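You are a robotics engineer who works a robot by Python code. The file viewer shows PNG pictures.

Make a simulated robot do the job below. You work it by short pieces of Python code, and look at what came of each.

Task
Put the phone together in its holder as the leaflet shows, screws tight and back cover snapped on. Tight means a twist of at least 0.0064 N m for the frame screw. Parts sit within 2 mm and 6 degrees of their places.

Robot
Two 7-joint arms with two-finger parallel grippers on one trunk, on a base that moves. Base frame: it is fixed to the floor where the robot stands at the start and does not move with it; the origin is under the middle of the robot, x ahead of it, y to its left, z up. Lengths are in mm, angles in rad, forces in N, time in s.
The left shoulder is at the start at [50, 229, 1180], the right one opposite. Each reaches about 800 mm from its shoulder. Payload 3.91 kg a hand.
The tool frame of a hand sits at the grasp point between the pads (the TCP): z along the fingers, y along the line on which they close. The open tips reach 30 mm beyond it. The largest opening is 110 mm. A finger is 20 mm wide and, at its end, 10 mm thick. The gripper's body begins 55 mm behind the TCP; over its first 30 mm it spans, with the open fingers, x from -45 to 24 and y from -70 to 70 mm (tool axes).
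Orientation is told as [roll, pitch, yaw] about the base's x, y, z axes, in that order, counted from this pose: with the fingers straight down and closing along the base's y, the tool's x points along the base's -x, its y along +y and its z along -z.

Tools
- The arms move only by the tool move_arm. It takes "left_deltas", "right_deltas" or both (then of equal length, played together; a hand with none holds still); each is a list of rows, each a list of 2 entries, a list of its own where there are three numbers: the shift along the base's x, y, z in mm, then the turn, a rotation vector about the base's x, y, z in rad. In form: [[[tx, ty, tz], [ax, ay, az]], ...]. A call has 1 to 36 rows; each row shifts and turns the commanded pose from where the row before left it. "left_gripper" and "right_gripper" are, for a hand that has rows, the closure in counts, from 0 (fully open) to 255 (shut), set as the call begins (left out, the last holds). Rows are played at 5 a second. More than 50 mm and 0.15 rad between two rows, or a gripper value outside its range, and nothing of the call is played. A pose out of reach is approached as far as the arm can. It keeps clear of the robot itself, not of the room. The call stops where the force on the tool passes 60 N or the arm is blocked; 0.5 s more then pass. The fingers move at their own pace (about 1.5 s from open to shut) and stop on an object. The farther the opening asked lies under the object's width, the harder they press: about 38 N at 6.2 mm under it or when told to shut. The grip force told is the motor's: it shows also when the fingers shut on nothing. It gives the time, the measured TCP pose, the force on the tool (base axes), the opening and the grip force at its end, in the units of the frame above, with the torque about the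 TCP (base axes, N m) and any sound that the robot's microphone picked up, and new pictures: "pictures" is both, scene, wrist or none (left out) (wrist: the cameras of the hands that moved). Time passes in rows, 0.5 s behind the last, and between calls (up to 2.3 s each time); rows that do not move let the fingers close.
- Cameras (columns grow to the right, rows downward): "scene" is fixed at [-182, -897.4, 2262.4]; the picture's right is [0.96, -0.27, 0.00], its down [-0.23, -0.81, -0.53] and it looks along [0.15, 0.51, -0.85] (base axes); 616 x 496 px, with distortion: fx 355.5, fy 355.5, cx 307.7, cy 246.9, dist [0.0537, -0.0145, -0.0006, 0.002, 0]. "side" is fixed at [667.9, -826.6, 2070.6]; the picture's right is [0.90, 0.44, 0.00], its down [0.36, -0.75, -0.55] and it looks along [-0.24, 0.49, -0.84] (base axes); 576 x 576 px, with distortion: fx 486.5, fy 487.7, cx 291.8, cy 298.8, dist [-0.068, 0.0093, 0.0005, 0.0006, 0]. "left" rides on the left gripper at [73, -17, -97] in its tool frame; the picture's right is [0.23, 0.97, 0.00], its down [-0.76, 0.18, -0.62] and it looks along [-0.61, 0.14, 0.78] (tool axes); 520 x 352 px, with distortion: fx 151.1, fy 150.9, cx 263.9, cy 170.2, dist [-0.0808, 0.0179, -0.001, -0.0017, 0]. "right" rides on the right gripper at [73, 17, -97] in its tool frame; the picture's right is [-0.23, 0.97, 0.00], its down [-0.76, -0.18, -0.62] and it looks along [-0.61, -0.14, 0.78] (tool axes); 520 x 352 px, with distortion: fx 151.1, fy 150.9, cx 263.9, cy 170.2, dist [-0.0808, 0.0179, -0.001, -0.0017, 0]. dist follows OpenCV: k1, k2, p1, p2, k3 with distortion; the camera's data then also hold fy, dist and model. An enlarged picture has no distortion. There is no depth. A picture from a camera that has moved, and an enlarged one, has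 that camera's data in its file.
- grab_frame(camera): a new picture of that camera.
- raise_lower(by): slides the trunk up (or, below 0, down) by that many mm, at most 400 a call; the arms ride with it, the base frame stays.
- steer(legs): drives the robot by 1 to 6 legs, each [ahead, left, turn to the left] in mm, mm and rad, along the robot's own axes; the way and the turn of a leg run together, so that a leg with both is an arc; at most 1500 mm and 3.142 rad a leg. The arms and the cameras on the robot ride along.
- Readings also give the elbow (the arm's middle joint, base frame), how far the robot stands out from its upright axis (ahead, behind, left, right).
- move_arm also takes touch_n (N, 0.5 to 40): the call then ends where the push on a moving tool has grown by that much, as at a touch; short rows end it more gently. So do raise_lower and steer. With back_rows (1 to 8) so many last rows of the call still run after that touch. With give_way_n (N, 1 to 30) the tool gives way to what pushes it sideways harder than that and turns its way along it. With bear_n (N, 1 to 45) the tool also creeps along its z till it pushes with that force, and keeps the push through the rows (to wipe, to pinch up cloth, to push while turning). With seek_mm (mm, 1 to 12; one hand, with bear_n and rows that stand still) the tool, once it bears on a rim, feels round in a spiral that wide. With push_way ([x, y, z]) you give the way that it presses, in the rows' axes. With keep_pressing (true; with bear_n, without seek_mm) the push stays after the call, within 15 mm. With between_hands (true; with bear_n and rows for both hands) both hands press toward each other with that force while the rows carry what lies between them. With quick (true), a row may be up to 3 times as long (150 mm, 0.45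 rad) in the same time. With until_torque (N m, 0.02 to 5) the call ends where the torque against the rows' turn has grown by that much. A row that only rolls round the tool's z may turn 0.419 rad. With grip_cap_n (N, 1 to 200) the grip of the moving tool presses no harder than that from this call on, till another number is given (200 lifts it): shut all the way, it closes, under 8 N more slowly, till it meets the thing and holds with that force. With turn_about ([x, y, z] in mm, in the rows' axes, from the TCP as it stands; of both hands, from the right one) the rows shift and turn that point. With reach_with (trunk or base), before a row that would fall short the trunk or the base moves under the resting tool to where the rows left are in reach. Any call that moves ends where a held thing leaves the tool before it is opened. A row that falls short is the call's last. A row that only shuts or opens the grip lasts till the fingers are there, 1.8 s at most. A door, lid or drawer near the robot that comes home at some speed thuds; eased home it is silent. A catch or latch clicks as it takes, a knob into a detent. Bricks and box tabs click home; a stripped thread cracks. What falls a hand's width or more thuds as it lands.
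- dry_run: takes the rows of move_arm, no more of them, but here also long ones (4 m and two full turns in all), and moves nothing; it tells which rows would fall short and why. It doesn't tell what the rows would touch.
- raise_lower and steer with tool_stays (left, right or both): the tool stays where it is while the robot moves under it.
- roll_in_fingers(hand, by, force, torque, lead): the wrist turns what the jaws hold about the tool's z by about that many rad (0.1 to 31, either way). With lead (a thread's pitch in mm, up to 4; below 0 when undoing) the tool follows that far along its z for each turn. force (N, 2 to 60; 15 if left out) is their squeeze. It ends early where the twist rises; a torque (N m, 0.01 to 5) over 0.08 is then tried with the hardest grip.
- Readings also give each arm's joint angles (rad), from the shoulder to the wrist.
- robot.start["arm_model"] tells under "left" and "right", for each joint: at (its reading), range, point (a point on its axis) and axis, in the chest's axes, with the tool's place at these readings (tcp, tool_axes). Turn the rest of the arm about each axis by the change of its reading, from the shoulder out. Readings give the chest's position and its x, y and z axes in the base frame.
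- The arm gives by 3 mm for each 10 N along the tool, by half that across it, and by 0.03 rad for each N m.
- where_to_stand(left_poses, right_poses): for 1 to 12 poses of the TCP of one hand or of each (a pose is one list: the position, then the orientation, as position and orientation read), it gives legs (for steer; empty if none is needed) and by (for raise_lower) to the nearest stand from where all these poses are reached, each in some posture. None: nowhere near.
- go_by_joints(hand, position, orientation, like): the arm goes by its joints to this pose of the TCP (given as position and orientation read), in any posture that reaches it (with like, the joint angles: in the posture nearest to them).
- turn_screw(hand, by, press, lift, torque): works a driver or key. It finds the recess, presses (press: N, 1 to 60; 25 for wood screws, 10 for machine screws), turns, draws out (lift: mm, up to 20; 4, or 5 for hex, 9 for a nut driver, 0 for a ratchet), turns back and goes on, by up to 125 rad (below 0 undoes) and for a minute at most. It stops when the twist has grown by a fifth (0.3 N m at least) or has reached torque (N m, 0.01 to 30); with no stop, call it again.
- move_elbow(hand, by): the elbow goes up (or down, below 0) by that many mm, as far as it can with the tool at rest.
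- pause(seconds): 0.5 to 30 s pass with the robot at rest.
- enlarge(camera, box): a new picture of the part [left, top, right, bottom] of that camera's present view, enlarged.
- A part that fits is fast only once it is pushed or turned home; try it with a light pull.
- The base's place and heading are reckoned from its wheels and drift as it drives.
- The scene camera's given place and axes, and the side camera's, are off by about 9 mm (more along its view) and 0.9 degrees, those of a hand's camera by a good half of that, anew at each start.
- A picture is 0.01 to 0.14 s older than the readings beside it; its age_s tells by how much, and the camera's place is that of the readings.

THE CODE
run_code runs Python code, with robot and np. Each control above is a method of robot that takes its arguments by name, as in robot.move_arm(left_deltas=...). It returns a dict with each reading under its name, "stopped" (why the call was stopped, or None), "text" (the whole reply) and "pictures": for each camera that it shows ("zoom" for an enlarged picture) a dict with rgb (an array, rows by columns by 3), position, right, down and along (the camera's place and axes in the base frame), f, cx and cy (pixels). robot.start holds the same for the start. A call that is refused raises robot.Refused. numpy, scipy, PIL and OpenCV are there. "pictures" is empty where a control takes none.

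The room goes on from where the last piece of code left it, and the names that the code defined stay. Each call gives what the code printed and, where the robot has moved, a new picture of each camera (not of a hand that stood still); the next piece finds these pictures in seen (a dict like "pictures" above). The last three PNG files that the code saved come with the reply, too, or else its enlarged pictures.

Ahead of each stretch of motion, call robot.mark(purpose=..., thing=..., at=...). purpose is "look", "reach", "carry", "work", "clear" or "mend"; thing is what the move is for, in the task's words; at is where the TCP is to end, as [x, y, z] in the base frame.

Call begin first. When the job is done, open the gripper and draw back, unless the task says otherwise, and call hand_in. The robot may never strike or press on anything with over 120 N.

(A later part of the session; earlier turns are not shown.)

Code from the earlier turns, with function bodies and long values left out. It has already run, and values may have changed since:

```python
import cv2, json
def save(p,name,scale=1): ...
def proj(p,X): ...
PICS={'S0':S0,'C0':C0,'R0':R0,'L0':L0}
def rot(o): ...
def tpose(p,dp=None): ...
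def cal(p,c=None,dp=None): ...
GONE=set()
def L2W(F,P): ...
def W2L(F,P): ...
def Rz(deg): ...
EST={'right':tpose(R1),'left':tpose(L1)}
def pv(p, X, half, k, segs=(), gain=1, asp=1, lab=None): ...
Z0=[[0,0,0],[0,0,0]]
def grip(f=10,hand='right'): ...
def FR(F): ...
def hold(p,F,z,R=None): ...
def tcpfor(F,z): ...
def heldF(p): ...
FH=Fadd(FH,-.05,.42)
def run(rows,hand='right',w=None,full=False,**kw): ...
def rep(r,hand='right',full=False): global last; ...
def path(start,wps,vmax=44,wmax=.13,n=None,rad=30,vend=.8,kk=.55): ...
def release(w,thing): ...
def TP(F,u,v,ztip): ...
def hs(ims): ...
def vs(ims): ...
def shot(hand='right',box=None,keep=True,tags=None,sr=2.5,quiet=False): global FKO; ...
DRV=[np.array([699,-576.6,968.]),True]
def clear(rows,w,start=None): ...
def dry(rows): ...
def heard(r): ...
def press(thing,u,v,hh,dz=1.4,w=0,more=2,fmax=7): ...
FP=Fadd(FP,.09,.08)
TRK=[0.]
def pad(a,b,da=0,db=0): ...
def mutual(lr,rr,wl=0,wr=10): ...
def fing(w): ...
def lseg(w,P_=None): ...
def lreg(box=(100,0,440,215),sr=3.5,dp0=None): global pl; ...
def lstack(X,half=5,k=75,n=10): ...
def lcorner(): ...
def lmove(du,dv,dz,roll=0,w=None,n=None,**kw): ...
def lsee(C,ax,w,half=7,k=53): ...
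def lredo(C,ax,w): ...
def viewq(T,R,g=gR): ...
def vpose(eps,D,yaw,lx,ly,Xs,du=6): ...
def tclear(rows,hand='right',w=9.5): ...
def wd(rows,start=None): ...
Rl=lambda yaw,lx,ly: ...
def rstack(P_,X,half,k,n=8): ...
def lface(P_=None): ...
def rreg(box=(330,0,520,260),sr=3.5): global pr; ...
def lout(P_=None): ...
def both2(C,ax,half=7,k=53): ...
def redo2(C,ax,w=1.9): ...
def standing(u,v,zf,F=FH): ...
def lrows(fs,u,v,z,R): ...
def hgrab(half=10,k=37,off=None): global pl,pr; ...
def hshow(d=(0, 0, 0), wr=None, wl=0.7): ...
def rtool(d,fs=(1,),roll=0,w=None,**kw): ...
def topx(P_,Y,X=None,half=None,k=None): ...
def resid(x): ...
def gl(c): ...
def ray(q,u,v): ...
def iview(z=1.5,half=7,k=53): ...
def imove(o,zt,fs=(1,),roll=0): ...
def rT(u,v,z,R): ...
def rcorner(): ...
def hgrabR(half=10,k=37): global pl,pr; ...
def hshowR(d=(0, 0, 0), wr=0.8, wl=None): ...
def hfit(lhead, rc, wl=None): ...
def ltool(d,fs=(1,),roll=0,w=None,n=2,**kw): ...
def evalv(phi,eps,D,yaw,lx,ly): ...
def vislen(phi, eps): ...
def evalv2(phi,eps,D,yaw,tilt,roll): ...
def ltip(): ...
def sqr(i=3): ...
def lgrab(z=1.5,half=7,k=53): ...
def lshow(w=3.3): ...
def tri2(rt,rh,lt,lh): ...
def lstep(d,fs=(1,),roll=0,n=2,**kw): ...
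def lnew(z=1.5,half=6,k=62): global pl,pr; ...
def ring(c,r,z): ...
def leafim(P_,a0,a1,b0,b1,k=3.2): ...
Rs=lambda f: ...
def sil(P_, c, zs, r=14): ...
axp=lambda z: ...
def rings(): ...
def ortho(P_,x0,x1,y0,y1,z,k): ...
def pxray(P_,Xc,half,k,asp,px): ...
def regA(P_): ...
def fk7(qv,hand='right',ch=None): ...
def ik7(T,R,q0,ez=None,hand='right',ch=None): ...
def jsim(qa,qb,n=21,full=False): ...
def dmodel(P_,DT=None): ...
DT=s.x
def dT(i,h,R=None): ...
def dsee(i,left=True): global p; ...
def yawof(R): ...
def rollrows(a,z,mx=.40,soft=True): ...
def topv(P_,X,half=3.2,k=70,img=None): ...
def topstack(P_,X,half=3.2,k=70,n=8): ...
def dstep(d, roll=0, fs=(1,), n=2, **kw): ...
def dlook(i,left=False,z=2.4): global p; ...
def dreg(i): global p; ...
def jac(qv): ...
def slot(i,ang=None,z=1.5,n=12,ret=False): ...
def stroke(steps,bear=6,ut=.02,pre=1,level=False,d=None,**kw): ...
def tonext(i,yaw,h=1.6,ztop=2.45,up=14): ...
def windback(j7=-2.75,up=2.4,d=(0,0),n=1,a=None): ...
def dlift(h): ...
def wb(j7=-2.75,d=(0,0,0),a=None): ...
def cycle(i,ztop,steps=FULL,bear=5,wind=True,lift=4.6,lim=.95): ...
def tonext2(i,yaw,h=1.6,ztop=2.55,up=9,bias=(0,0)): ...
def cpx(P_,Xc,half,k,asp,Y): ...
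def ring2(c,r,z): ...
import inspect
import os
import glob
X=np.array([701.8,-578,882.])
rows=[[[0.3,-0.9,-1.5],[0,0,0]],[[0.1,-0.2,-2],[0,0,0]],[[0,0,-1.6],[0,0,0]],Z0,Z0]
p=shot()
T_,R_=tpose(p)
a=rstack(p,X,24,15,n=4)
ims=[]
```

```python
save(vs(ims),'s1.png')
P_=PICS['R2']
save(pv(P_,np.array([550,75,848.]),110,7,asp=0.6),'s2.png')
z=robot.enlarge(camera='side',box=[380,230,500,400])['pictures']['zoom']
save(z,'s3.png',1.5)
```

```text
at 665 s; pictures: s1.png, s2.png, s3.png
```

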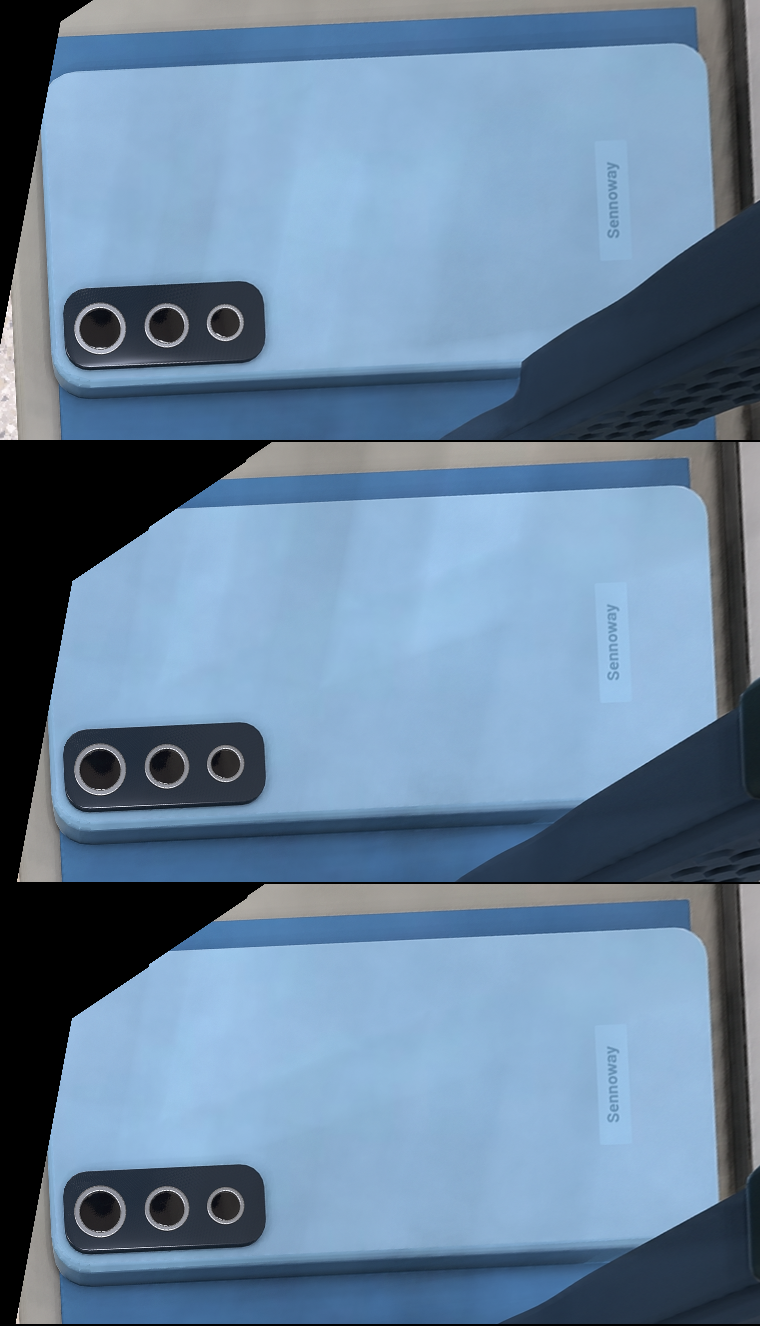

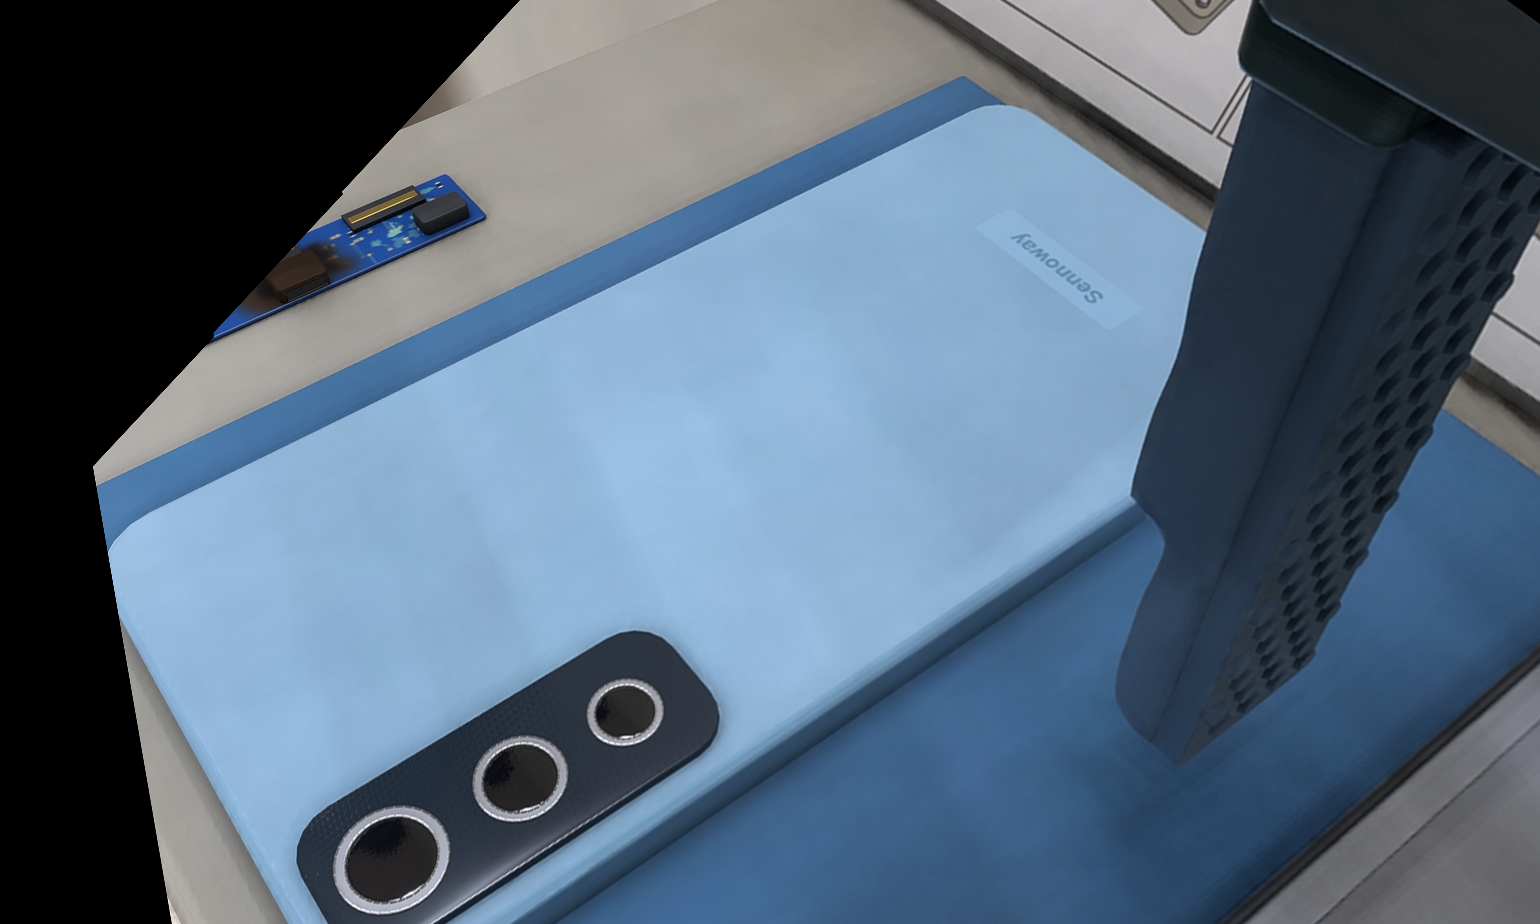

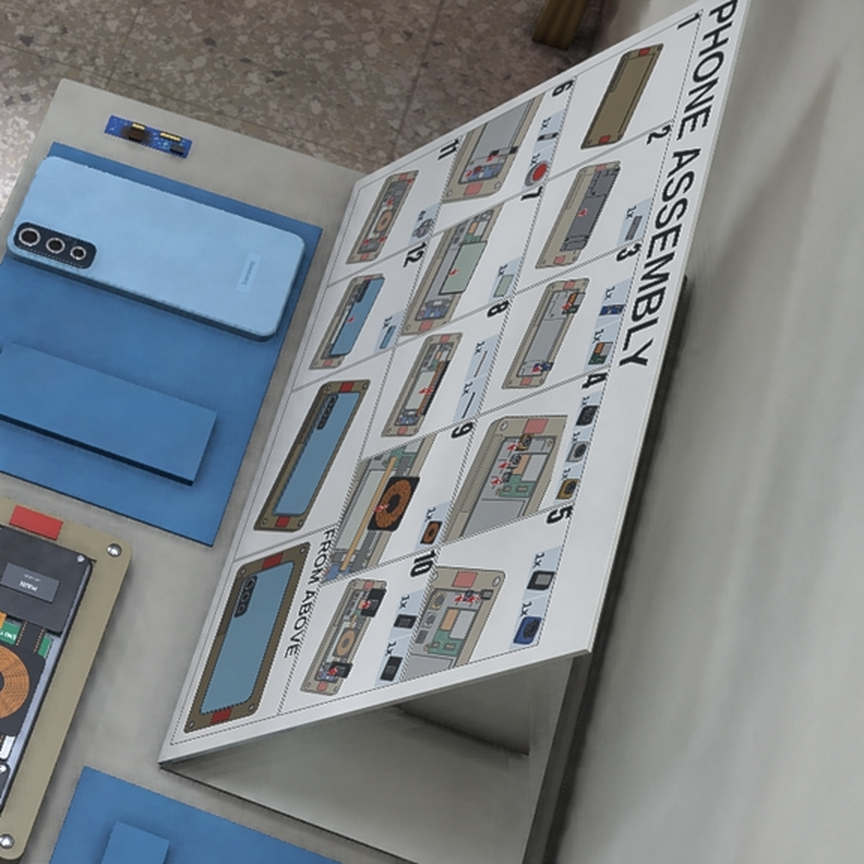

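```python
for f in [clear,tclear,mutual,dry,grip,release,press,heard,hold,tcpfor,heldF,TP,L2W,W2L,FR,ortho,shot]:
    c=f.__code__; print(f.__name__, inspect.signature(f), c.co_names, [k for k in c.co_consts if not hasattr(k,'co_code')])
print(GONE, DRV, TRK, FP, FH)
print(last['trunk travel left (down, up)'], last['chest position'])
```

```text
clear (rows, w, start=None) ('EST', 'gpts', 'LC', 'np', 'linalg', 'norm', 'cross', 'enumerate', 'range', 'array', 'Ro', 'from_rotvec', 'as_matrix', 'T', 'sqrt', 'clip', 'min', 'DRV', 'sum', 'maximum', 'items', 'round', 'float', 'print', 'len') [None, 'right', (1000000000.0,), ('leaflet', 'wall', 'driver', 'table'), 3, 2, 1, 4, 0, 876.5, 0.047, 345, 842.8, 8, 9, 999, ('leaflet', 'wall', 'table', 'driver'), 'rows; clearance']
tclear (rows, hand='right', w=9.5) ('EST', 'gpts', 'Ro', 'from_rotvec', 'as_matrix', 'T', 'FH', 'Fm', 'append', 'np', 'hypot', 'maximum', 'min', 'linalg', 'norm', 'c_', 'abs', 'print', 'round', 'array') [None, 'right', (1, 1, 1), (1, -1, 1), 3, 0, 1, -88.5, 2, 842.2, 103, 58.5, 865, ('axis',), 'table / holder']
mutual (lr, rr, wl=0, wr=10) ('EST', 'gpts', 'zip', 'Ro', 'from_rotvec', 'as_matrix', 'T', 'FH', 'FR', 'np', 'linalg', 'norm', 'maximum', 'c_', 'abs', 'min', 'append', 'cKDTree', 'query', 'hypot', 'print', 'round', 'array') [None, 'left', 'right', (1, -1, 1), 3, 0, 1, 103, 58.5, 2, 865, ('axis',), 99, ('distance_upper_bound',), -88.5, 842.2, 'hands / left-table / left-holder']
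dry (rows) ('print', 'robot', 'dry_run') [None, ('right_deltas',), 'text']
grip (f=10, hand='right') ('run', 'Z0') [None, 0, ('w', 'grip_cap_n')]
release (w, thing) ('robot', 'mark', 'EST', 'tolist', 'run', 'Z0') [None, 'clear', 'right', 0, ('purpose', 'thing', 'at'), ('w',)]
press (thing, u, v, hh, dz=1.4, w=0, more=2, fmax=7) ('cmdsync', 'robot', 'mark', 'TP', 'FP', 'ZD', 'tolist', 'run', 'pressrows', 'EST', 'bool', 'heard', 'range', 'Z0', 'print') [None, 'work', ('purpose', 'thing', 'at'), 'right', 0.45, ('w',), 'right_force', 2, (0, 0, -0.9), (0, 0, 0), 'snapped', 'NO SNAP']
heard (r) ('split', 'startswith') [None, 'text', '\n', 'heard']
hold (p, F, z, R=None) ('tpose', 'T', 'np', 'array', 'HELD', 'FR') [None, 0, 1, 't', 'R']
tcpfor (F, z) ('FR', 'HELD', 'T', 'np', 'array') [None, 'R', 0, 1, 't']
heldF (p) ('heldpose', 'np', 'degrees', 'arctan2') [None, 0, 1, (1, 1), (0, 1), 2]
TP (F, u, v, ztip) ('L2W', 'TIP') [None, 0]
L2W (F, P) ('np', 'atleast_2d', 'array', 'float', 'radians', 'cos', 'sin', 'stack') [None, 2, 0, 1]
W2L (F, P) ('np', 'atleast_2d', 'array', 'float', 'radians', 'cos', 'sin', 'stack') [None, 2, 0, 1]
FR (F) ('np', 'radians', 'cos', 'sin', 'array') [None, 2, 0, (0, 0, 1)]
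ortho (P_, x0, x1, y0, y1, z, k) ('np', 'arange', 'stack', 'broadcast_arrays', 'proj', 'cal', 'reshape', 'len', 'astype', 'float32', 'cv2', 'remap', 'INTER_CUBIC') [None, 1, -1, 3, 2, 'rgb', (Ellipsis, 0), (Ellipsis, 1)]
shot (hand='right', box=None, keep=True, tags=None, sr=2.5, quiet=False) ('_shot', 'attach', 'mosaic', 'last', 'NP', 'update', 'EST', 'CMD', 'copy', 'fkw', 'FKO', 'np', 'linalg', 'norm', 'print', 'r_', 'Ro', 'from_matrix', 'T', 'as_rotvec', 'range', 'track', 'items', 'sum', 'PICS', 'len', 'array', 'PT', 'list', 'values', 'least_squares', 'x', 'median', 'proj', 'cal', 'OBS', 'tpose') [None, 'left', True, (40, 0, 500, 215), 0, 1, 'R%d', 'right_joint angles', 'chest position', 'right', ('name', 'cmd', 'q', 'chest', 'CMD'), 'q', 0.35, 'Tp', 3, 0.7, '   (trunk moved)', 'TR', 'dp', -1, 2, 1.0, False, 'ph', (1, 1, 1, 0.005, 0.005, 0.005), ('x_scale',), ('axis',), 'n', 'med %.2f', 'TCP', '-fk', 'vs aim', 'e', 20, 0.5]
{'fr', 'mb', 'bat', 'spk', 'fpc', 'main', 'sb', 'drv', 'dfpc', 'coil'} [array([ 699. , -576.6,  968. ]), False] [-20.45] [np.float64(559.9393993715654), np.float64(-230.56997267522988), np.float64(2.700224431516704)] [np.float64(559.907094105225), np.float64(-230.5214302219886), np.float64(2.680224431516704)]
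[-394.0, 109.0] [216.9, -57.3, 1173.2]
at 665 s; pictures: none, as the robot has not moved
```

```python
for h in ['left','right']:
    EST[h]=(np.array(last[h+'_position']),rot(last[h+'_orientation']))
T0,R0_=EST['right']
up=path(EST['right'],[(T0+[0,0,72],R0_)],vmax=30,vend=8)
print(np.round([r_[0] for r_ in up],1))
wps=[(T0+[0,0,78],R0_),(np.array([690,-540,1022.]),Rz(-85)),(np.array([600,-230,1010.]),Rz(-45)),(np.array([541,40,960.]),Rz(0)),(np.array([538,76.4,922.]),Rz(2.7))]
rows=path(EST['right'],wps,vmax=46,rad=18)
print(len(rows)); 
pos=T0+np.cumsum([r_[0] for r_ in rows],0); print(np.round(pos,0))
DRV[1]=True
clear(rows,98); wd(rows); dry(rows); mutual([Z0]*len(rows),rows,wl=9,wr=98)
```

```text
[[ 0.   0.   5.4]
 [ 0.   0.  12. ]
 [ 0.   0.  21. ]
 [ 0.   0.  26.5]
 [ 0.   0.   7.1]]
22
[[ 700. -580.  945.]
 [ 700. -580.  963.]
 [ 700. -580.  995.]
 [ 694. -554. 1019.]
 [ 681. -510. 1021.]
 [ 668. -466. 1019.]
 [ 656. -422. 1017.]
 [ 643. -377. 1016.]
 [ 630. -333. 1014.]
 [ 617. -289. 1012.]
 [ 604. -245. 1011.]
 [ 594. -201. 1005.]
 [ 584. -157.  996.]
 [ 574. -112.  988.]
 [ 565.  -68.  980.]
 [ 555.  -24.  972.]
 [ 545.   20.  964.]
 [ 540.   54.  945.]
 [ 539.   67.  932.]
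 [ 538.   73.  926.]
 [ 538.   75.  923.]
 [ 538.   76.  922.]]
22 rows; clearance {'leaflet': (70.9, 9), 'wall': (123.3, 0), 'driver': (24.6, 0), 'table': (49.2, 21)}
wrist distance [525. 523. 523. 504. 471. 440. 411. 386. 366. 349. 339. 336. 341. 352. 368. 389. 414. 438. 449. 454. 456. 457.]
every row is in reach
hands / left-table / left-holder
[[ 99.  99.  99.  99.  99.  99.  99.  99.  99.  99.  99.  99.  99.  99.  99.  99.  99.  99.  99.  99.  99.  99.]
 [ 70.  70.  70.  70.  70.  70.  70.  70.  70.  70.  70.  70.  70.  70.  70.  70.  70.  70.  70.  70.  70.  70.]
 [393. 393. 393. 393. 393. 393. 393. 393. 393. 393. 393. 393. 393. 393. 393. 393. 393. 393. 393. 393. 393. 393.]]
at 665 s; pictures: scene, side
```

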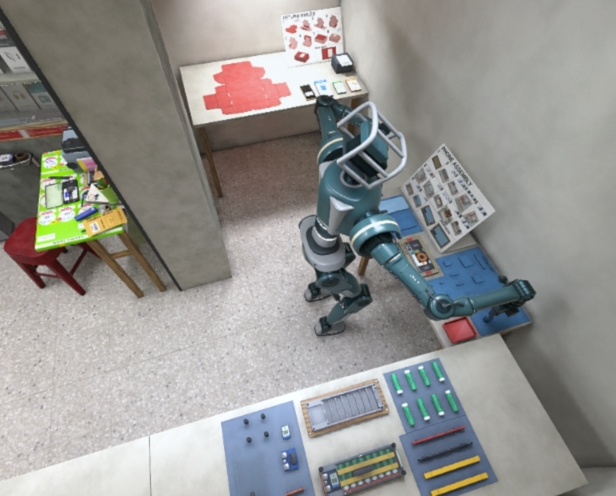

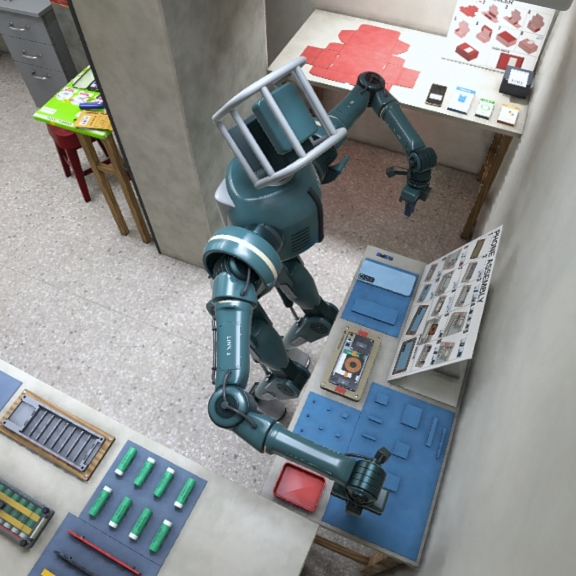

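```python
robot.mark(purpose='clear',thing='screwdriver',at=(T0+[0,0,72]).tolist())
r=run([Z0,Z0,Z0]+up,w=98)
print(heard(r))
z=robot.enlarge(camera='right',box=[190,90,350,230])['pictures']['zoom']; save(z,'s1.png')
if r['stopped'] is None and r['right_gripper_width']>80:
    rows=path(EST['right'],wps[1:],vmax=46,rad=25)
    robot.mark(purpose='reach',thing='back cover',at=[538,76.4,874])
    r=run(rows)
    p=shot()
    save(p,'s2.png',0.6)
```

```text
t 667.8 pos [698.9, -579.9, 1009.6] F [0.3, -0.2, 0.2] M [-0.02, 0.01, -0.03] w 98.5 g 0.0
[]
t 672.3 pos [538.1, 78.0, 921.7] F [0.1, 0.0, -0.2] M [0.0, 0.01, -0.03] w 98.5 g 0.0
   (trunk moved)
R344 n 24 med 0.10 TCP [538.41  77.07 922.5 ] -fk [-0.56 -0.5   0.14] vs aim [0.41 0.67 0.5 ] e [  2.81   2.58 -10.29]
at 672 s; pictures: scene, right, side, s1.png, s2.png
```

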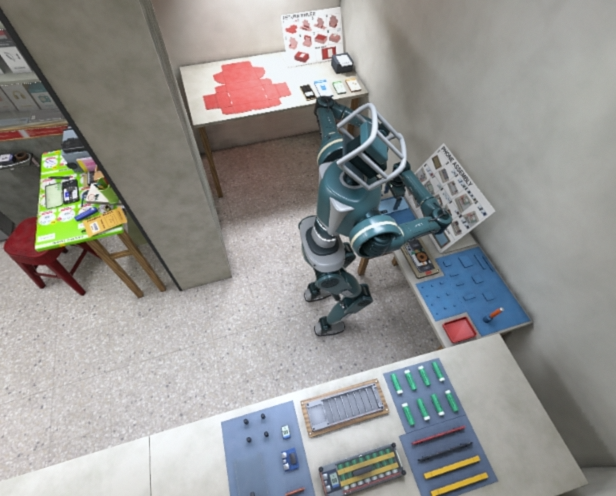

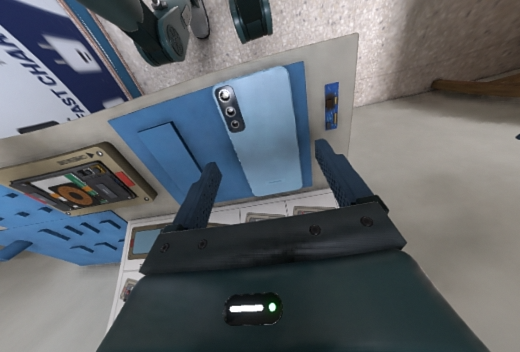

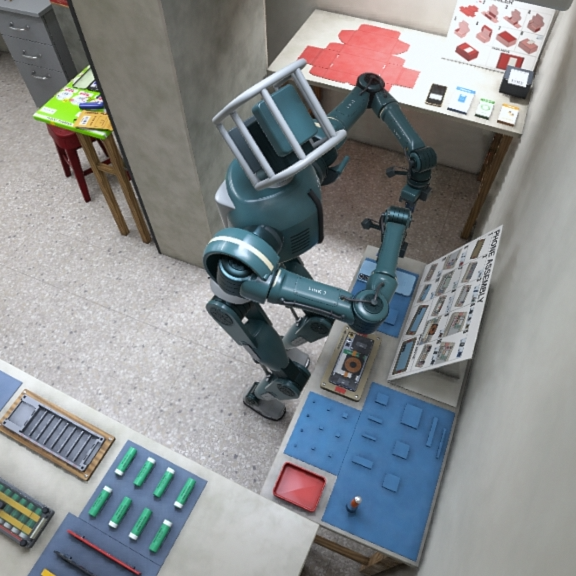

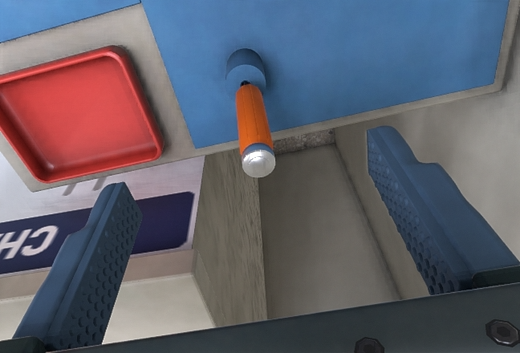

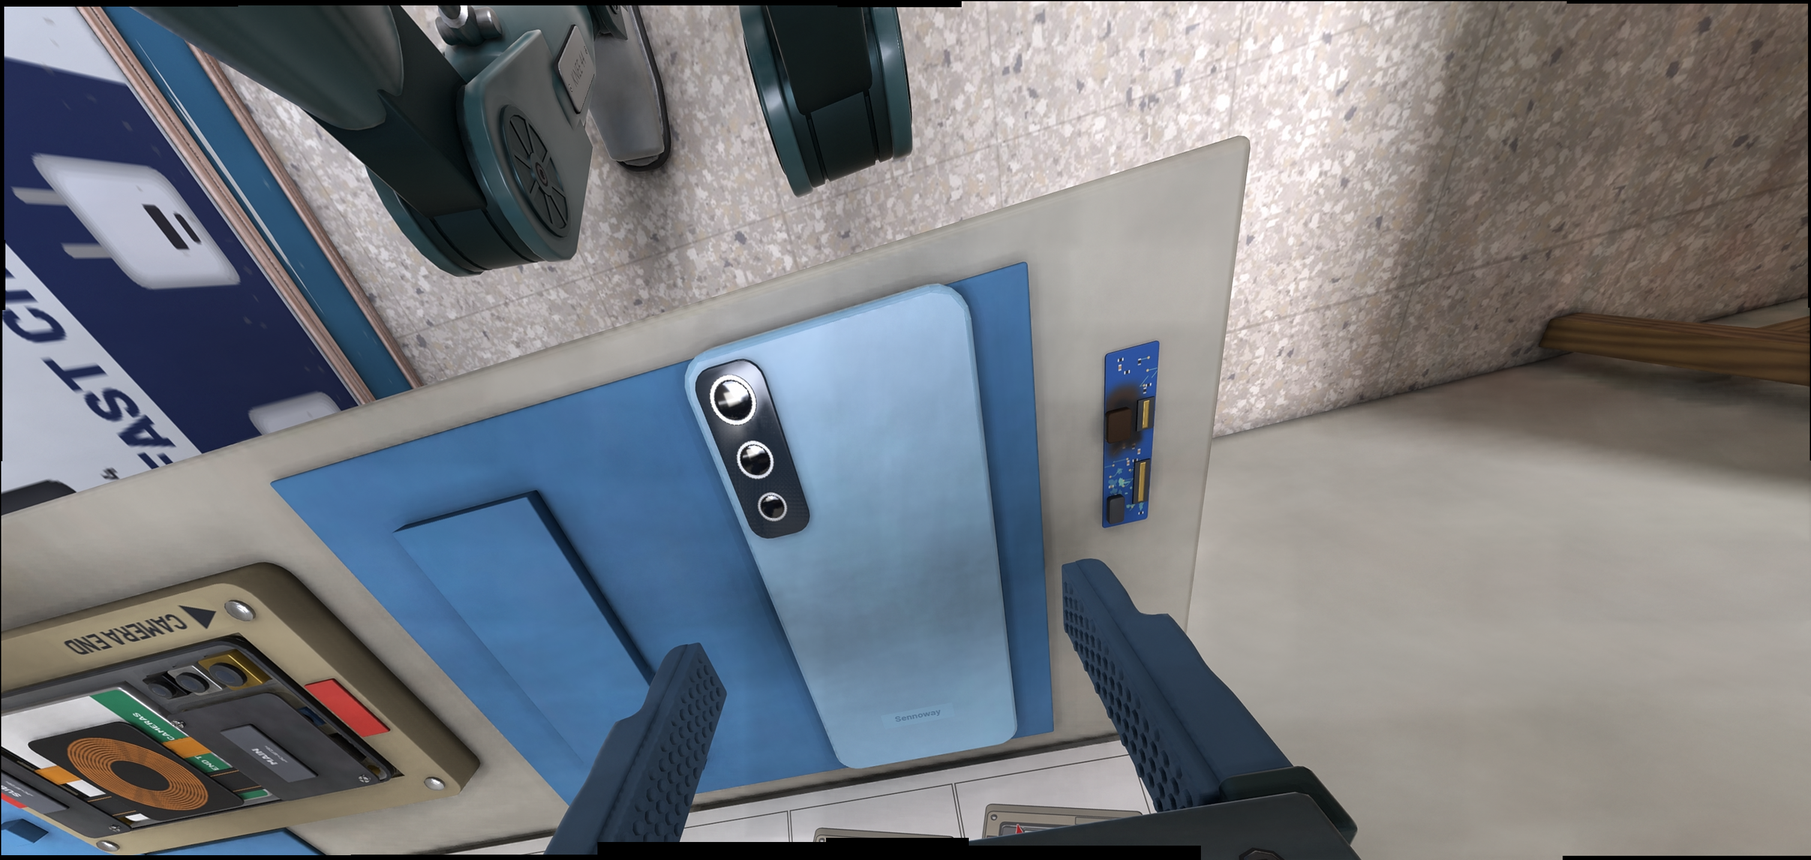

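```python
pC=p
print(cal(p)['position'])
def g8(a): return cv2.cvtColor(a,cv2.COLOR_RGB2GRAY).astype(np.float32)
def stereo(Pa,Pb,box,zs):
    out=[]
    for z_ in zs:
        A=g8(ortho(Pa,*box,z_,12));B=g8(ortho(Pb,*box,z_,12))
        A=cv2.GaussianBlur(A,(0,0),1.2)-cv2.GaussianBlur(A,(0,0),10);B=cv2.GaussianBlur(B,(0,0),1.2)-cv2.GaussianBlur(B,(0,0),10)
        out.append(np.corrcoef(A.ravel(),B.ravel())[0,1])
    i=int(np.argmax(out)); return round(zs[i],2),round(out[i],2)
zs=np.arange(846,858,0.1)
for n in ['R2','R4','R7']:
    print(n,'text',stereo(p,PICS[n],(602,614,66,98),zs),'lens1',stereo(p,PICS[n],(472,488,40,56),zs),'lens3',stereo(p,PICS[n],(505,517,43,55),zs))
save(ortho(p,455,645,20,130,852,9),'s1.png')
```

```text
[ 454.43   90.86 1019.36]
R2 text (np.float64(851.4), np.float64(0.75)) lens1 (np.float64(853.1), np.float64(0.69)) lens3 (np.float64(853.1), np.float64(0.77))
R4 text (np.float64(851.4), np.float64(0.87)) lens1 (np.float64(853.2), np.float64(0.67)) lens3 (np.float64(853.2), np.float64(0.76))
R7 text (np.float64(851.4), np.float64(0.87)) lens1 (np.float64(853.2), np.float64(0.67)) lens3 (np.float64(853.2), np.float64(0.76))
at 672 s; pictures: s1.png
```

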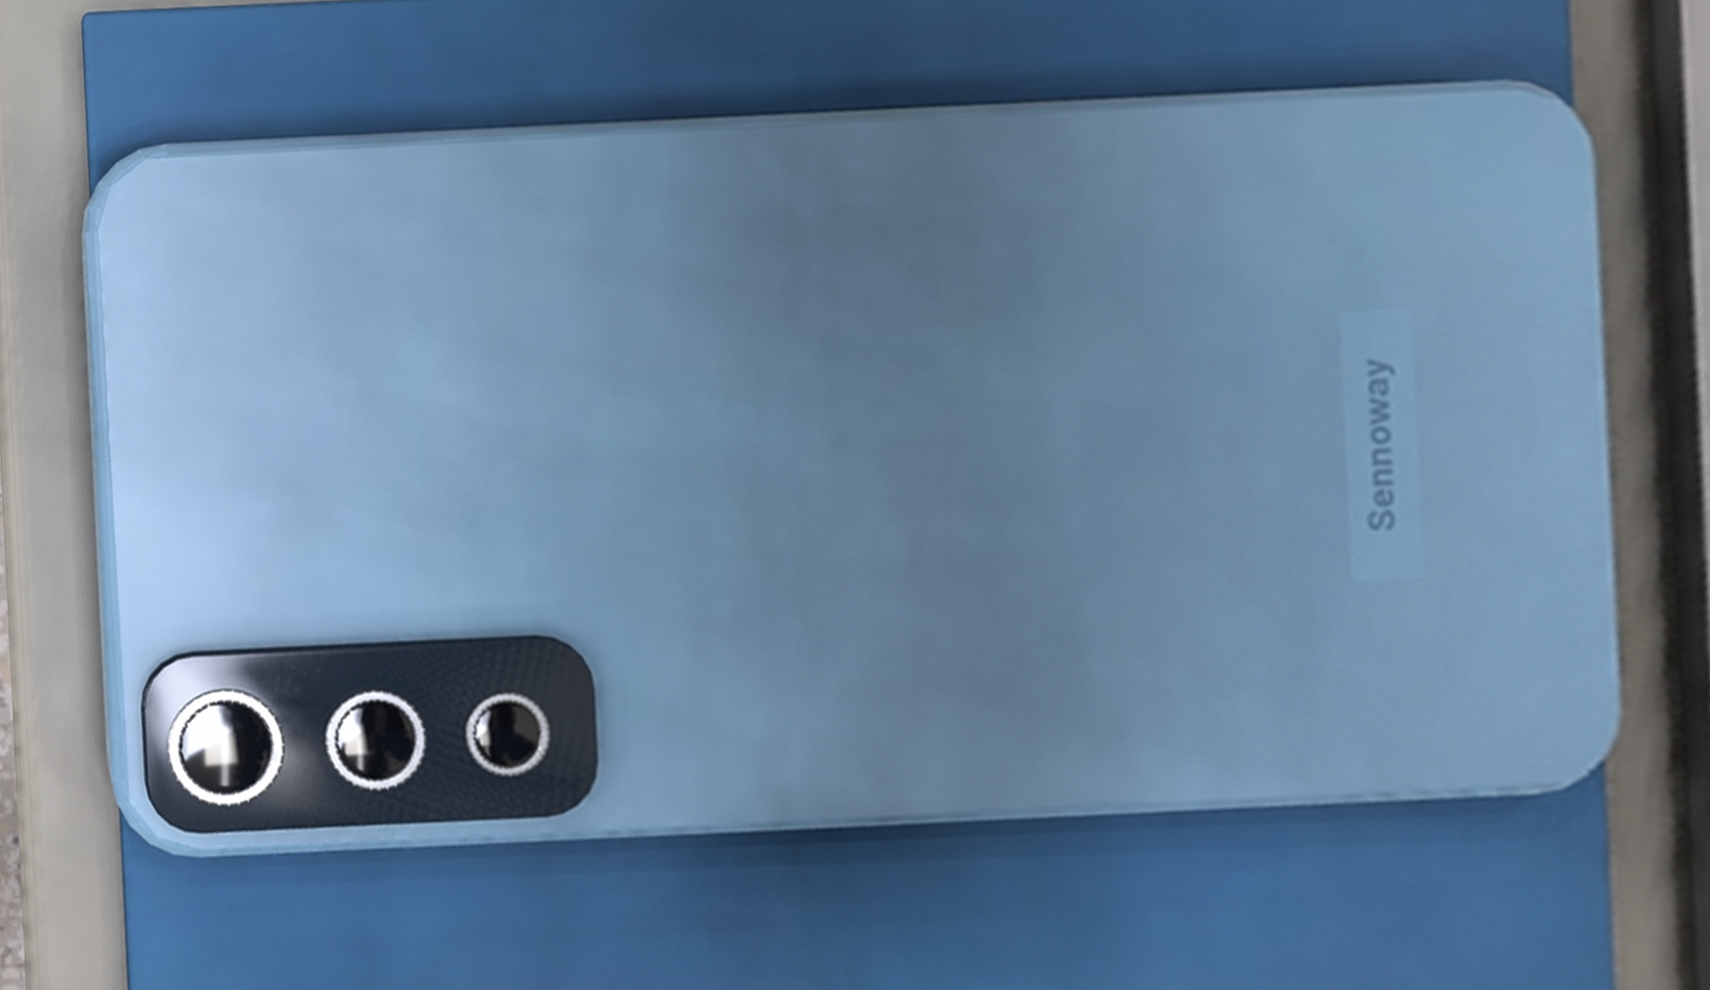

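```python
FC=[549.8,77.9,92.7]
def lort(P_,F,u0,u1,v0,v1,z,k):
    us=np.arange(u0,u1,1/k);vv=np.arange(v1,v0,-1/k)
    U,V=np.meshgrid(us,vv)
    W_=L2W(F,np.c_[U.ravel(),V.ravel(),np.full(U.size,z)])
    uv=proj(cal(P_),W_).reshape(len(vv),len(us),2).astype(np.float32)
    return cv2.remap(P_['rgb'],uv[...,0],uv[...,1],cv2.INTER_CUBIC)
import matplotlib
```

```text
Traceback (most recent call last):
  File "code484", line 9, in <module>
    import matplotlib
ModuleNotFoundError: No module named 'matplotlib'
at 672 s; pictures: none, as the robot has not moved
```

```python
FC=[549.8,77.9,92.7]
def lort(P_,F,u0,u1,v0,v1,z,k):
    us=np.arange(u0,u1,1/k);vv=np.arange(v1,v0,-1/k)
    U,V=np.meshgrid(us,vv)
    W_=L2W(F,np.c_[U.ravel(),V.ravel(),np.full(U.size,z)])
    uv=proj(cal(P_),W_).reshape(len(vv),len(us),2).astype(np.float32)
    return cv2.remap(P_['rgb'],uv[...,0],uv[...,1],cv2.INTER_CUBIC)
print(L2W(FC,[[10,0,0],[0,10,0]]))
def edges(P_,F,z,side,a0,a1,c0,c1,k=10,thr=3):
    if side=='v':
        A=lort(P_,F,a0,a1,c0,c1,z,k)[::-1].astype(np.float32).mean(1); c=np.arange(c1,c0,-1/k)[::-1]
    else:
        A=lort(P_,F,c0,c1,a0,a1,z,k).astype(np.float32).mean(0); c=np.arange(c0,c1,1/k)
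    g=np.linalg.norm(np.gradient(A,axis=0),axis=1)*k/10
    out=[]
    for i in range(1,len(g)-1):
        if g[i]>g[i-1] and g[i]>=g[i+1] and g[i]>thr:
            d=0.5*(g[i-1]-g[i+1])/(g[i-1]-2*g[i]+g[i+1]); out.append((round(float(c[i]+d/k),2),int(g[i])))
    return out
for n,P_ in [('now',p),('R2',PICS['R2']),('R4',PICS['R4'])]:
    print(n,'cam local',W2L(FC,cal(P_)['position']))
    for a in [(-70,-50),(-20,0),(50,70)]:
        print(' +v',a,edges(P_,FC,851.4,'v',*a,33,45,thr=2),' -v',edges(P_,FC,851.4,'v',*a,-47,-33,thr=2))
    for a in [(-28,-15),(-5,5),(15,28)]:
        print(' +u',a,edges(P_,FC,851.4,'u',*a,78,90,thr=2),' -u',edges(P_,FC,851.4,'u',*a,-90,-78,thr=2))
save(vs([pv(PICS['R2'],L2W(FC,[-72,-38,848])[0],20,30,asp=0.6),pv(PICS['R4'],L2W(FC,[-72,-38,848])[0],20,30,asp=0.6)]),'s1.png')
```

```text
[[559.79  78.37   0.  ]
 [549.33  87.89   0.  ]]
now cam local [[ -94.65   17.44 1019.36]]
 +v (-70, -50) [(37.88, 2), (38.24, 12), (38.74, 8), (39.42, 5), (39.81, 35), (40.18, 6), (40.86, 2), (41.94, 2), (42.49, 2)]  -v [(-43.36, 2), (-41.27, 3), (-40.2, 4), (-39.81, 37), (-39.42, 4), (-39.02, 8), (-37.57, 7), (-37.18, 70), (-36.79, 8), (-33.86, 5)]
 +v (-20, 0) [(38.39, 4), (39.01, 4), (39.41, 2), (39.85, 32), (40.28, 8), (42.27, 2), (42.88, 2)]  -v [(-43.86, 3), (-41.5, 4), (-40.31, 5), (-39.86, 36), (-39.44, 6), (-38.93, 4)]
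 +v (50, 70) [(38.72, 6), (39.39, 3), (39.88, 35), (40.36, 7)]  -v [(-41.79, 2), (-40.33, 5), (-39.82, 29), (-39.31, 4), (-38.83, 3)]
 +u (-28, -15) [(83.7, 2), (84.48, 17), (85.28, 2), (88.43, 2), (89.62, 7)]  -u [(-86.93, 3), (-86.29, 3), (-85.72, 5), (-85.15, 5), (-84.73, 6), (-84.37, 29), (-84.02, 8), (-83.78, 7), (-82.68, 5), (-82.14, 14), (-80.83, 4), (-80.27, 41), (-79.84, 18), (-78.78, 5), (-78.29, 4)]
 +u (-5, 5) [(83.69, 2), (84.46, 17), (85.28, 2), (88.36, 2), (89.68, 7)]  -u [(-86.94, 3), (-86.31, 3), (-85.75, 5), (-85.09, 4), (-84.77, 5), (-84.41, 27), (-83.84, 7), (-83.56, 7), (-82.99, 7), (-82.61, 3), (-82.31, 22)]
 +u (15, 28) [(83.7, 2), (84.43, 17), (88.32, 2), (89.7, 6)]  -u [(-86.85, 4), (-86.36, 2), (-85.72, 4), (-85.16, 4), (-84.76, 5), (-84.43, 31), (-84.07, 7), (-83.84, 13), (-83.02, 9), (-82.7, 5), (-82.45, 15)]
R2 cam local [[ -78.93 -107.47 1002.48]]
 +v (-70, -50) [(38.02, 2), (38.47, 55), (38.76, 4), (39.51, 3)]  -v [(-45.52, 2), (-44.67, 2), (-43.88, 16), (-43.5, 4), (-43.07, 3), (-40.9, 26), (-39.58, 6), (-38.93, 2), (-37.12, 12), (-36.61, 64), (-35.83, 99), (-35.58, 63), (-35.3, 13), (-34.76, 8)]
 +v (-20, 0) [(38.11, 5), (38.48, 52), (38.8, 7), (39.87, 3), (41.83, 2)]  -v [(-44.75, 2), (-43.87, 12), (-43.43, 3), (-42.96, 3), (-41.02, 20), (-40.37, 7), (-39.57, 6), (-38.87, 8)]
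 +v (50, 70) [(38.04, 6), (38.48, 44), (38.93, 5), (40.26, 2)]  -v []
 +u (-28, -15) []  -u [(-85.56, 7), (-85.16, 3), (-84.68, 5), (-84.31, 6), (-83.73, 44), (-83.33, 7), (-82.56, 5), (-82.08, 3), (-81.26, 3), (-80.67, 4), (-80.26, 42), (-79.59, 3), (-79.28, 3), (-78.58, 2)]
 +u (-5, 5) [(83.43, 2), (84.12, 21), (84.8, 2), (89.27, 6)]  -u [(-89.73, 11), (-89.24, 11), (-88.93, 11), (-85.46, 7), (-85.05, 2), (-84.63, 5), (-84.29, 6), (-83.73, 41), (-83.35, 6), (-82.81, 5), (-82.4, 7), (-82.23, 3)]
 +u (15, 28) [(84.1, 18), (89.35, 6)]  -u [(-85.77, 8), (-85.14, 7), (-84.83, 7), (-84.44, 6), (-84.1, 5), (-83.72, 41), (-83.06, 10)]
R4 cam local [[ -77.46 -110.43  975.13]]
 +v (-70, -50) [(33.17, 2), (33.45, 2), (34.49, 2), (34.71, 2), (34.98, 2), (35.27, 2), (35.54, 2), (35.8, 2), (36.1, 2), (36.41, 2), (36.62, 2), (36.9, 2), (37.21, 2), (37.48, 2), (37.77, 2)]  -v [(-46.36, 2), (-45.88, 2), (-45.23, 3), (-44.78, 19), (-44.36, 6), (-43.99, 3), (-41.43, 13), (-41.03, 22), (-39.58, 6), (-36.92, 18), (-36.54, 56), (-36.0, 5), (-35.6, 133), (-35.38, 106), (-35.1, 9)]
 +v (-20, 0) [(38.29, 7), (38.61, 56), (38.88, 8)]  -v [(-46.38, 2), (-45.44, 2), (-44.73, 12), (-44.3, 4), (-43.81, 2), (-41.12, 19), (-40.42, 7), (-39.59, 6), (-38.82, 9)]
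 +v (50, 70) [(38.17, 9), (38.56, 51), (38.92, 7)]  -v [(-38.62, 2), (-37.9, 2), (-37.28, 2), (-36.86, 2), (-36.41, 2), (-36.12, 2), (-35.49, 2), (-35.12, 2), (-34.49, 2), (-33.52, 2)]
 +u (-28, -15) [(84.27, 12), (86.54, 2)]  -u [(-87.35, 8), (-87.19, 8), (-86.83, 8), (-86.1, 8), (-85.73, 8), (-84.64, 5), (-84.37, 4), (-84.16, 6), (-83.71, 50), (-83.32, 6), (-82.56, 5), (-82.06, 3), (-81.73, 2), (-81.36, 2), (-81.05, 3), (-80.64, 4), (-80.28, 44), (-79.59, 2), (-79.38, 2)]
 +u (-5, 5) [(83.63, 4), (84.25, 26), (86.05, 4), (86.99, 7), (88.3, 4), (88.99, 3)]  -u [(-81.95, 13), (-81.8, 13), (-81.34, 13), (-81.07, 13), (-80.94, 13), (-80.56, 13), (-80.44, 13), (-80.03, 13)]
 +u (15, 28) [(83.61, 2), (84.26, 23), (86.92, 6), (88.26, 4), (88.85, 3)]  -u []
at 672 s; pictures: s1.png
```

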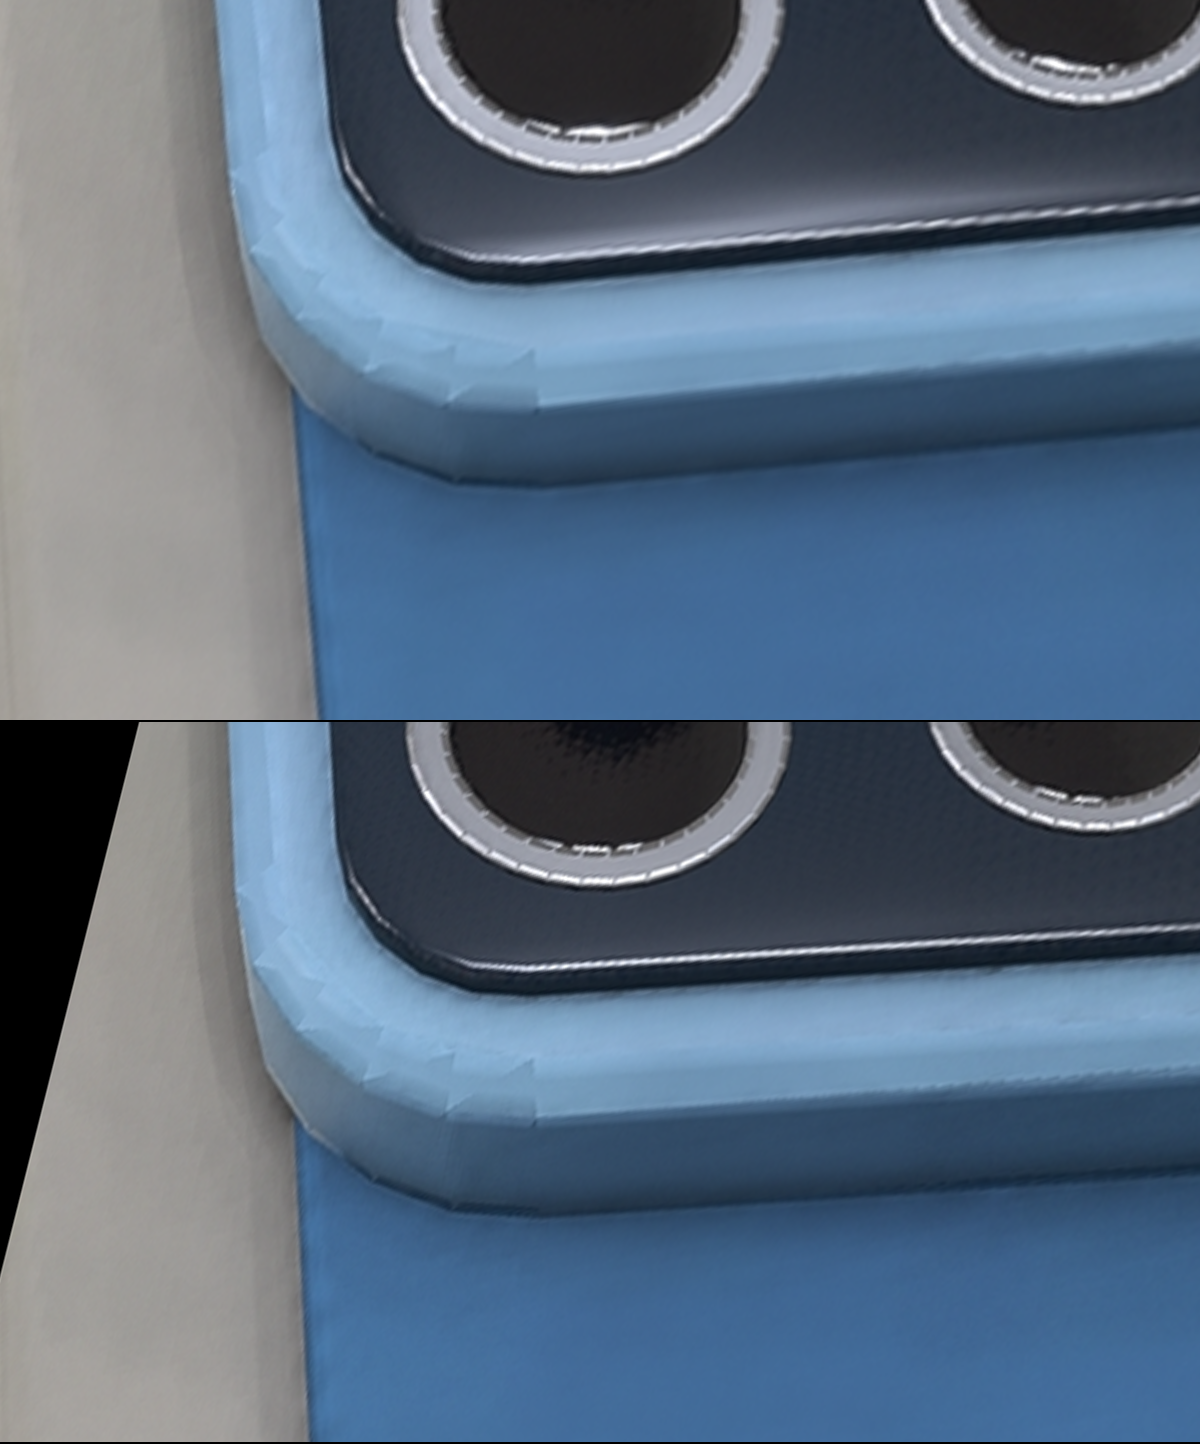

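```python
FC=list(L2W(FC,[1.0,-0.15,0])[0][:2])+[92.72]; print(FC)
# list stored views near the phone
out=[]
for n,P_ in PICS.items():
    if n[0]=='R' and 'Tp' in P_:
        c=W2L(FP,cal(P_)['position'])[0]
        out.append((n,np.round(c,0).tolist(),P_['rgb'].shape[:2]))
print(out[-75:])
save(pv(p,L2W(FP,[-70,0,858])[0],55,15,asp=0.6),'s1.png')
```

```text
[np.float64(550.8059558425683), np.float64(77.79727296946535), 92.72]
[('R270', [268.0, 140.0, 1032.0], (1434, 3019)), ('R271', [268.0, 140.0, 1032.0], (1434, 3019)), ('R272', [-22.0, 49.0, 1124.0], (1434, 3019)), ('R273', [-24.0, 49.0, 1060.0], (1434, 3019)), ('R274', [124.0, 89.0, 1053.0], (1434, 3019)), ('R275', [40.0, -52.0, 1057.0], (1434, 3019)), ('R276', [33.0, -50.0, 1056.0], (1434, 3019)), ('R277', [33.0, -50.0, 1054.0], (1434, 3019)), ('R278', [134.0, -4.0, 1054.0], (1434, 3019)), ('R279', [21.0, -46.0, 1054.0], (1434, 3019)), ('R280', [134.0, -3.0, 1055.0], (1434, 3019)), ('R281', [96.0, -44.0, 1056.0], (1434, 3019)), ('R282', [95.0, -46.0, 1055.0], (1434, 3019)), ('R283', [97.0, -44.0, 1054.0], (1434, 3019)), ('R284', [97.0, -44.0, 1054.0], (1434, 3019)), ('R285', [95.0, -45.0, 1054.0], (1434, 3019)), ('R286', [136.0, -2.0, 1054.0], (1434, 3019)), ('R287', [94.0, -45.0, 1055.0], (1434, 3019)), ('R288', [3.0, -34.0, 1053.0], (1434, 3019)), ('R289', [-12.0, -13.0, 1054.0], (1434, 3019)), ('R290', [-13.0, -11.0, 1054.0], (1434, 3019)), ('R291', [-19.0, -32.0, 1056.0], (1434, 3019)), ('R292', [6.0, 23.0, 1054.0], (1434, 3019)), ('R293', [-21.0, -32.0, 1054.0], (1434, 3019)), ('R294', [7.0, 21.0, 1054.0], (1434, 3019)), ('R295', [6.0, 21.0, 1057.0], (1434, 3019)), ('R296', [-15.0, -28.0, 1056.0], (1434, 3019)), ('R297', [-14.0, -29.0, 1054.0], (1434, 3019)), ('R298', [9.0, 30.0, 1054.0], (1434, 3019)), ('R299',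 [9.0, 30.0, 1055.0], (1434, 3019)), ('R300', [-18.0, -28.0, 1055.0], (1434, 3019)), ('R301', [8.0, 29.0, 1054.0], (1434, 3019)), ('R302', [8.0, 28.0, 1056.0], (1434, 3019)), ('R303', [-110.0, -47.0, 1056.0], (1434, 3019)), ('R304', [-109.0, -47.0, 1054.0], (1434, 3019)), ('R305', [-109.0, -47.0, 1054.0], (1434, 3019)), ('R306', [-162.0, 32.0, 1053.0], (1434, 3019)), ('R307', [-124.0, 99.0, 1054.0], (1434, 3019)), ('R308', [-122.0, 100.0, 1054.0], (1434, 3019)), ('R309', [27.0, -70.0, 1056.0], (1434, 3019)), ('R310', [29.0, -72.0, 1056.0], (1434, 3019)), ('R311', [29.0, -72.0, 1056.0], (1434, 3019)), ('R312', [53.0, -12.0, 1054.0], (1434, 3019)), ('R313', [54.0, -12.0, 1057.0], (1434, 3019)), ('R314', [26.0, -73.0, 1056.0], (1434, 3019)), ('R315', [51.0, -15.0, 1054.0], (1434, 3019)), ('R316', [51.0, -16.0, 1057.0], (1434, 3019)), ('R317', [27.0, -72.0, 1055.0], (1434, 3019)), ('R318', [51.0, -13.0, 1054.0], (1434, 3019)), ('R319', [51.0, -13.0, 1055.0], (1434, 3019)), ('R320', [-114.0, -36.0, 1056.0], (1434, 3019)), ('R321', [10.0, 58.0, 1054.0], (1434, 3019)), ('R322', [11.0, 57.0, 1055.0], (1434, 3019)), ('R323', [103.0, -103.0, 1056.0], (1434, 3019)), ('R324', [103.0, -103.0, 1056.0], (1434, 3019)), ('R325', [140.0, -53.0, 1054.0], (1434, 3019)), ('R326', [140.0, -53.0, 1057.0], (1434, 3019)), ('R327', [100.0, -103.0, 1058.0], (1434, 3019)), ('R328', [140.0, -51.0, 1054.0], (1434, 3019)), ('R329', [141.0, -52.0, 1056.0], (1434, 3019)), ('R330', [99.0, -104.0, 1057.0], (1434, 3019)), ('R331', [139.0, -53.0, 1054.0], (1434, 3019)), ('R332', [138.0, -54.0, 1057.0], (1434, 3019)), ('R333', [-26.0, -31.0, 1056.0], (1434, 3019)), ('R334', [-25.0, -30.0, 1055.0], (1434, 3019)), ('R335', [126.0, 19.0, 1054.0], (1434, 3019)), ('R336', [127.0, 17.0, 1054.0], (1434, 3019)), ('R337',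 [269.0, 145.0, 1080.0], (1434, 3019)), ('R338', [269.0, 145.0, 1080.0], (1434, 3019)), ('R339', [271.0, 144.0, 1072.0], (1434, 3019)), ('R340', [272.0, 145.0, 1067.0], (1434, 3019)), ('R341', [271.0, 144.0, 1068.0], (1434, 3019)), ('R342', [269.0, 143.0, 1037.0], (1434, 3019)), ('R343', [271.0, 143.0, 1033.0], (1434, 3019)), ('R344', [-326.0, -90.0, 1019.0], (1434, 3019))]
at 672 s; pictures: s1.png
```

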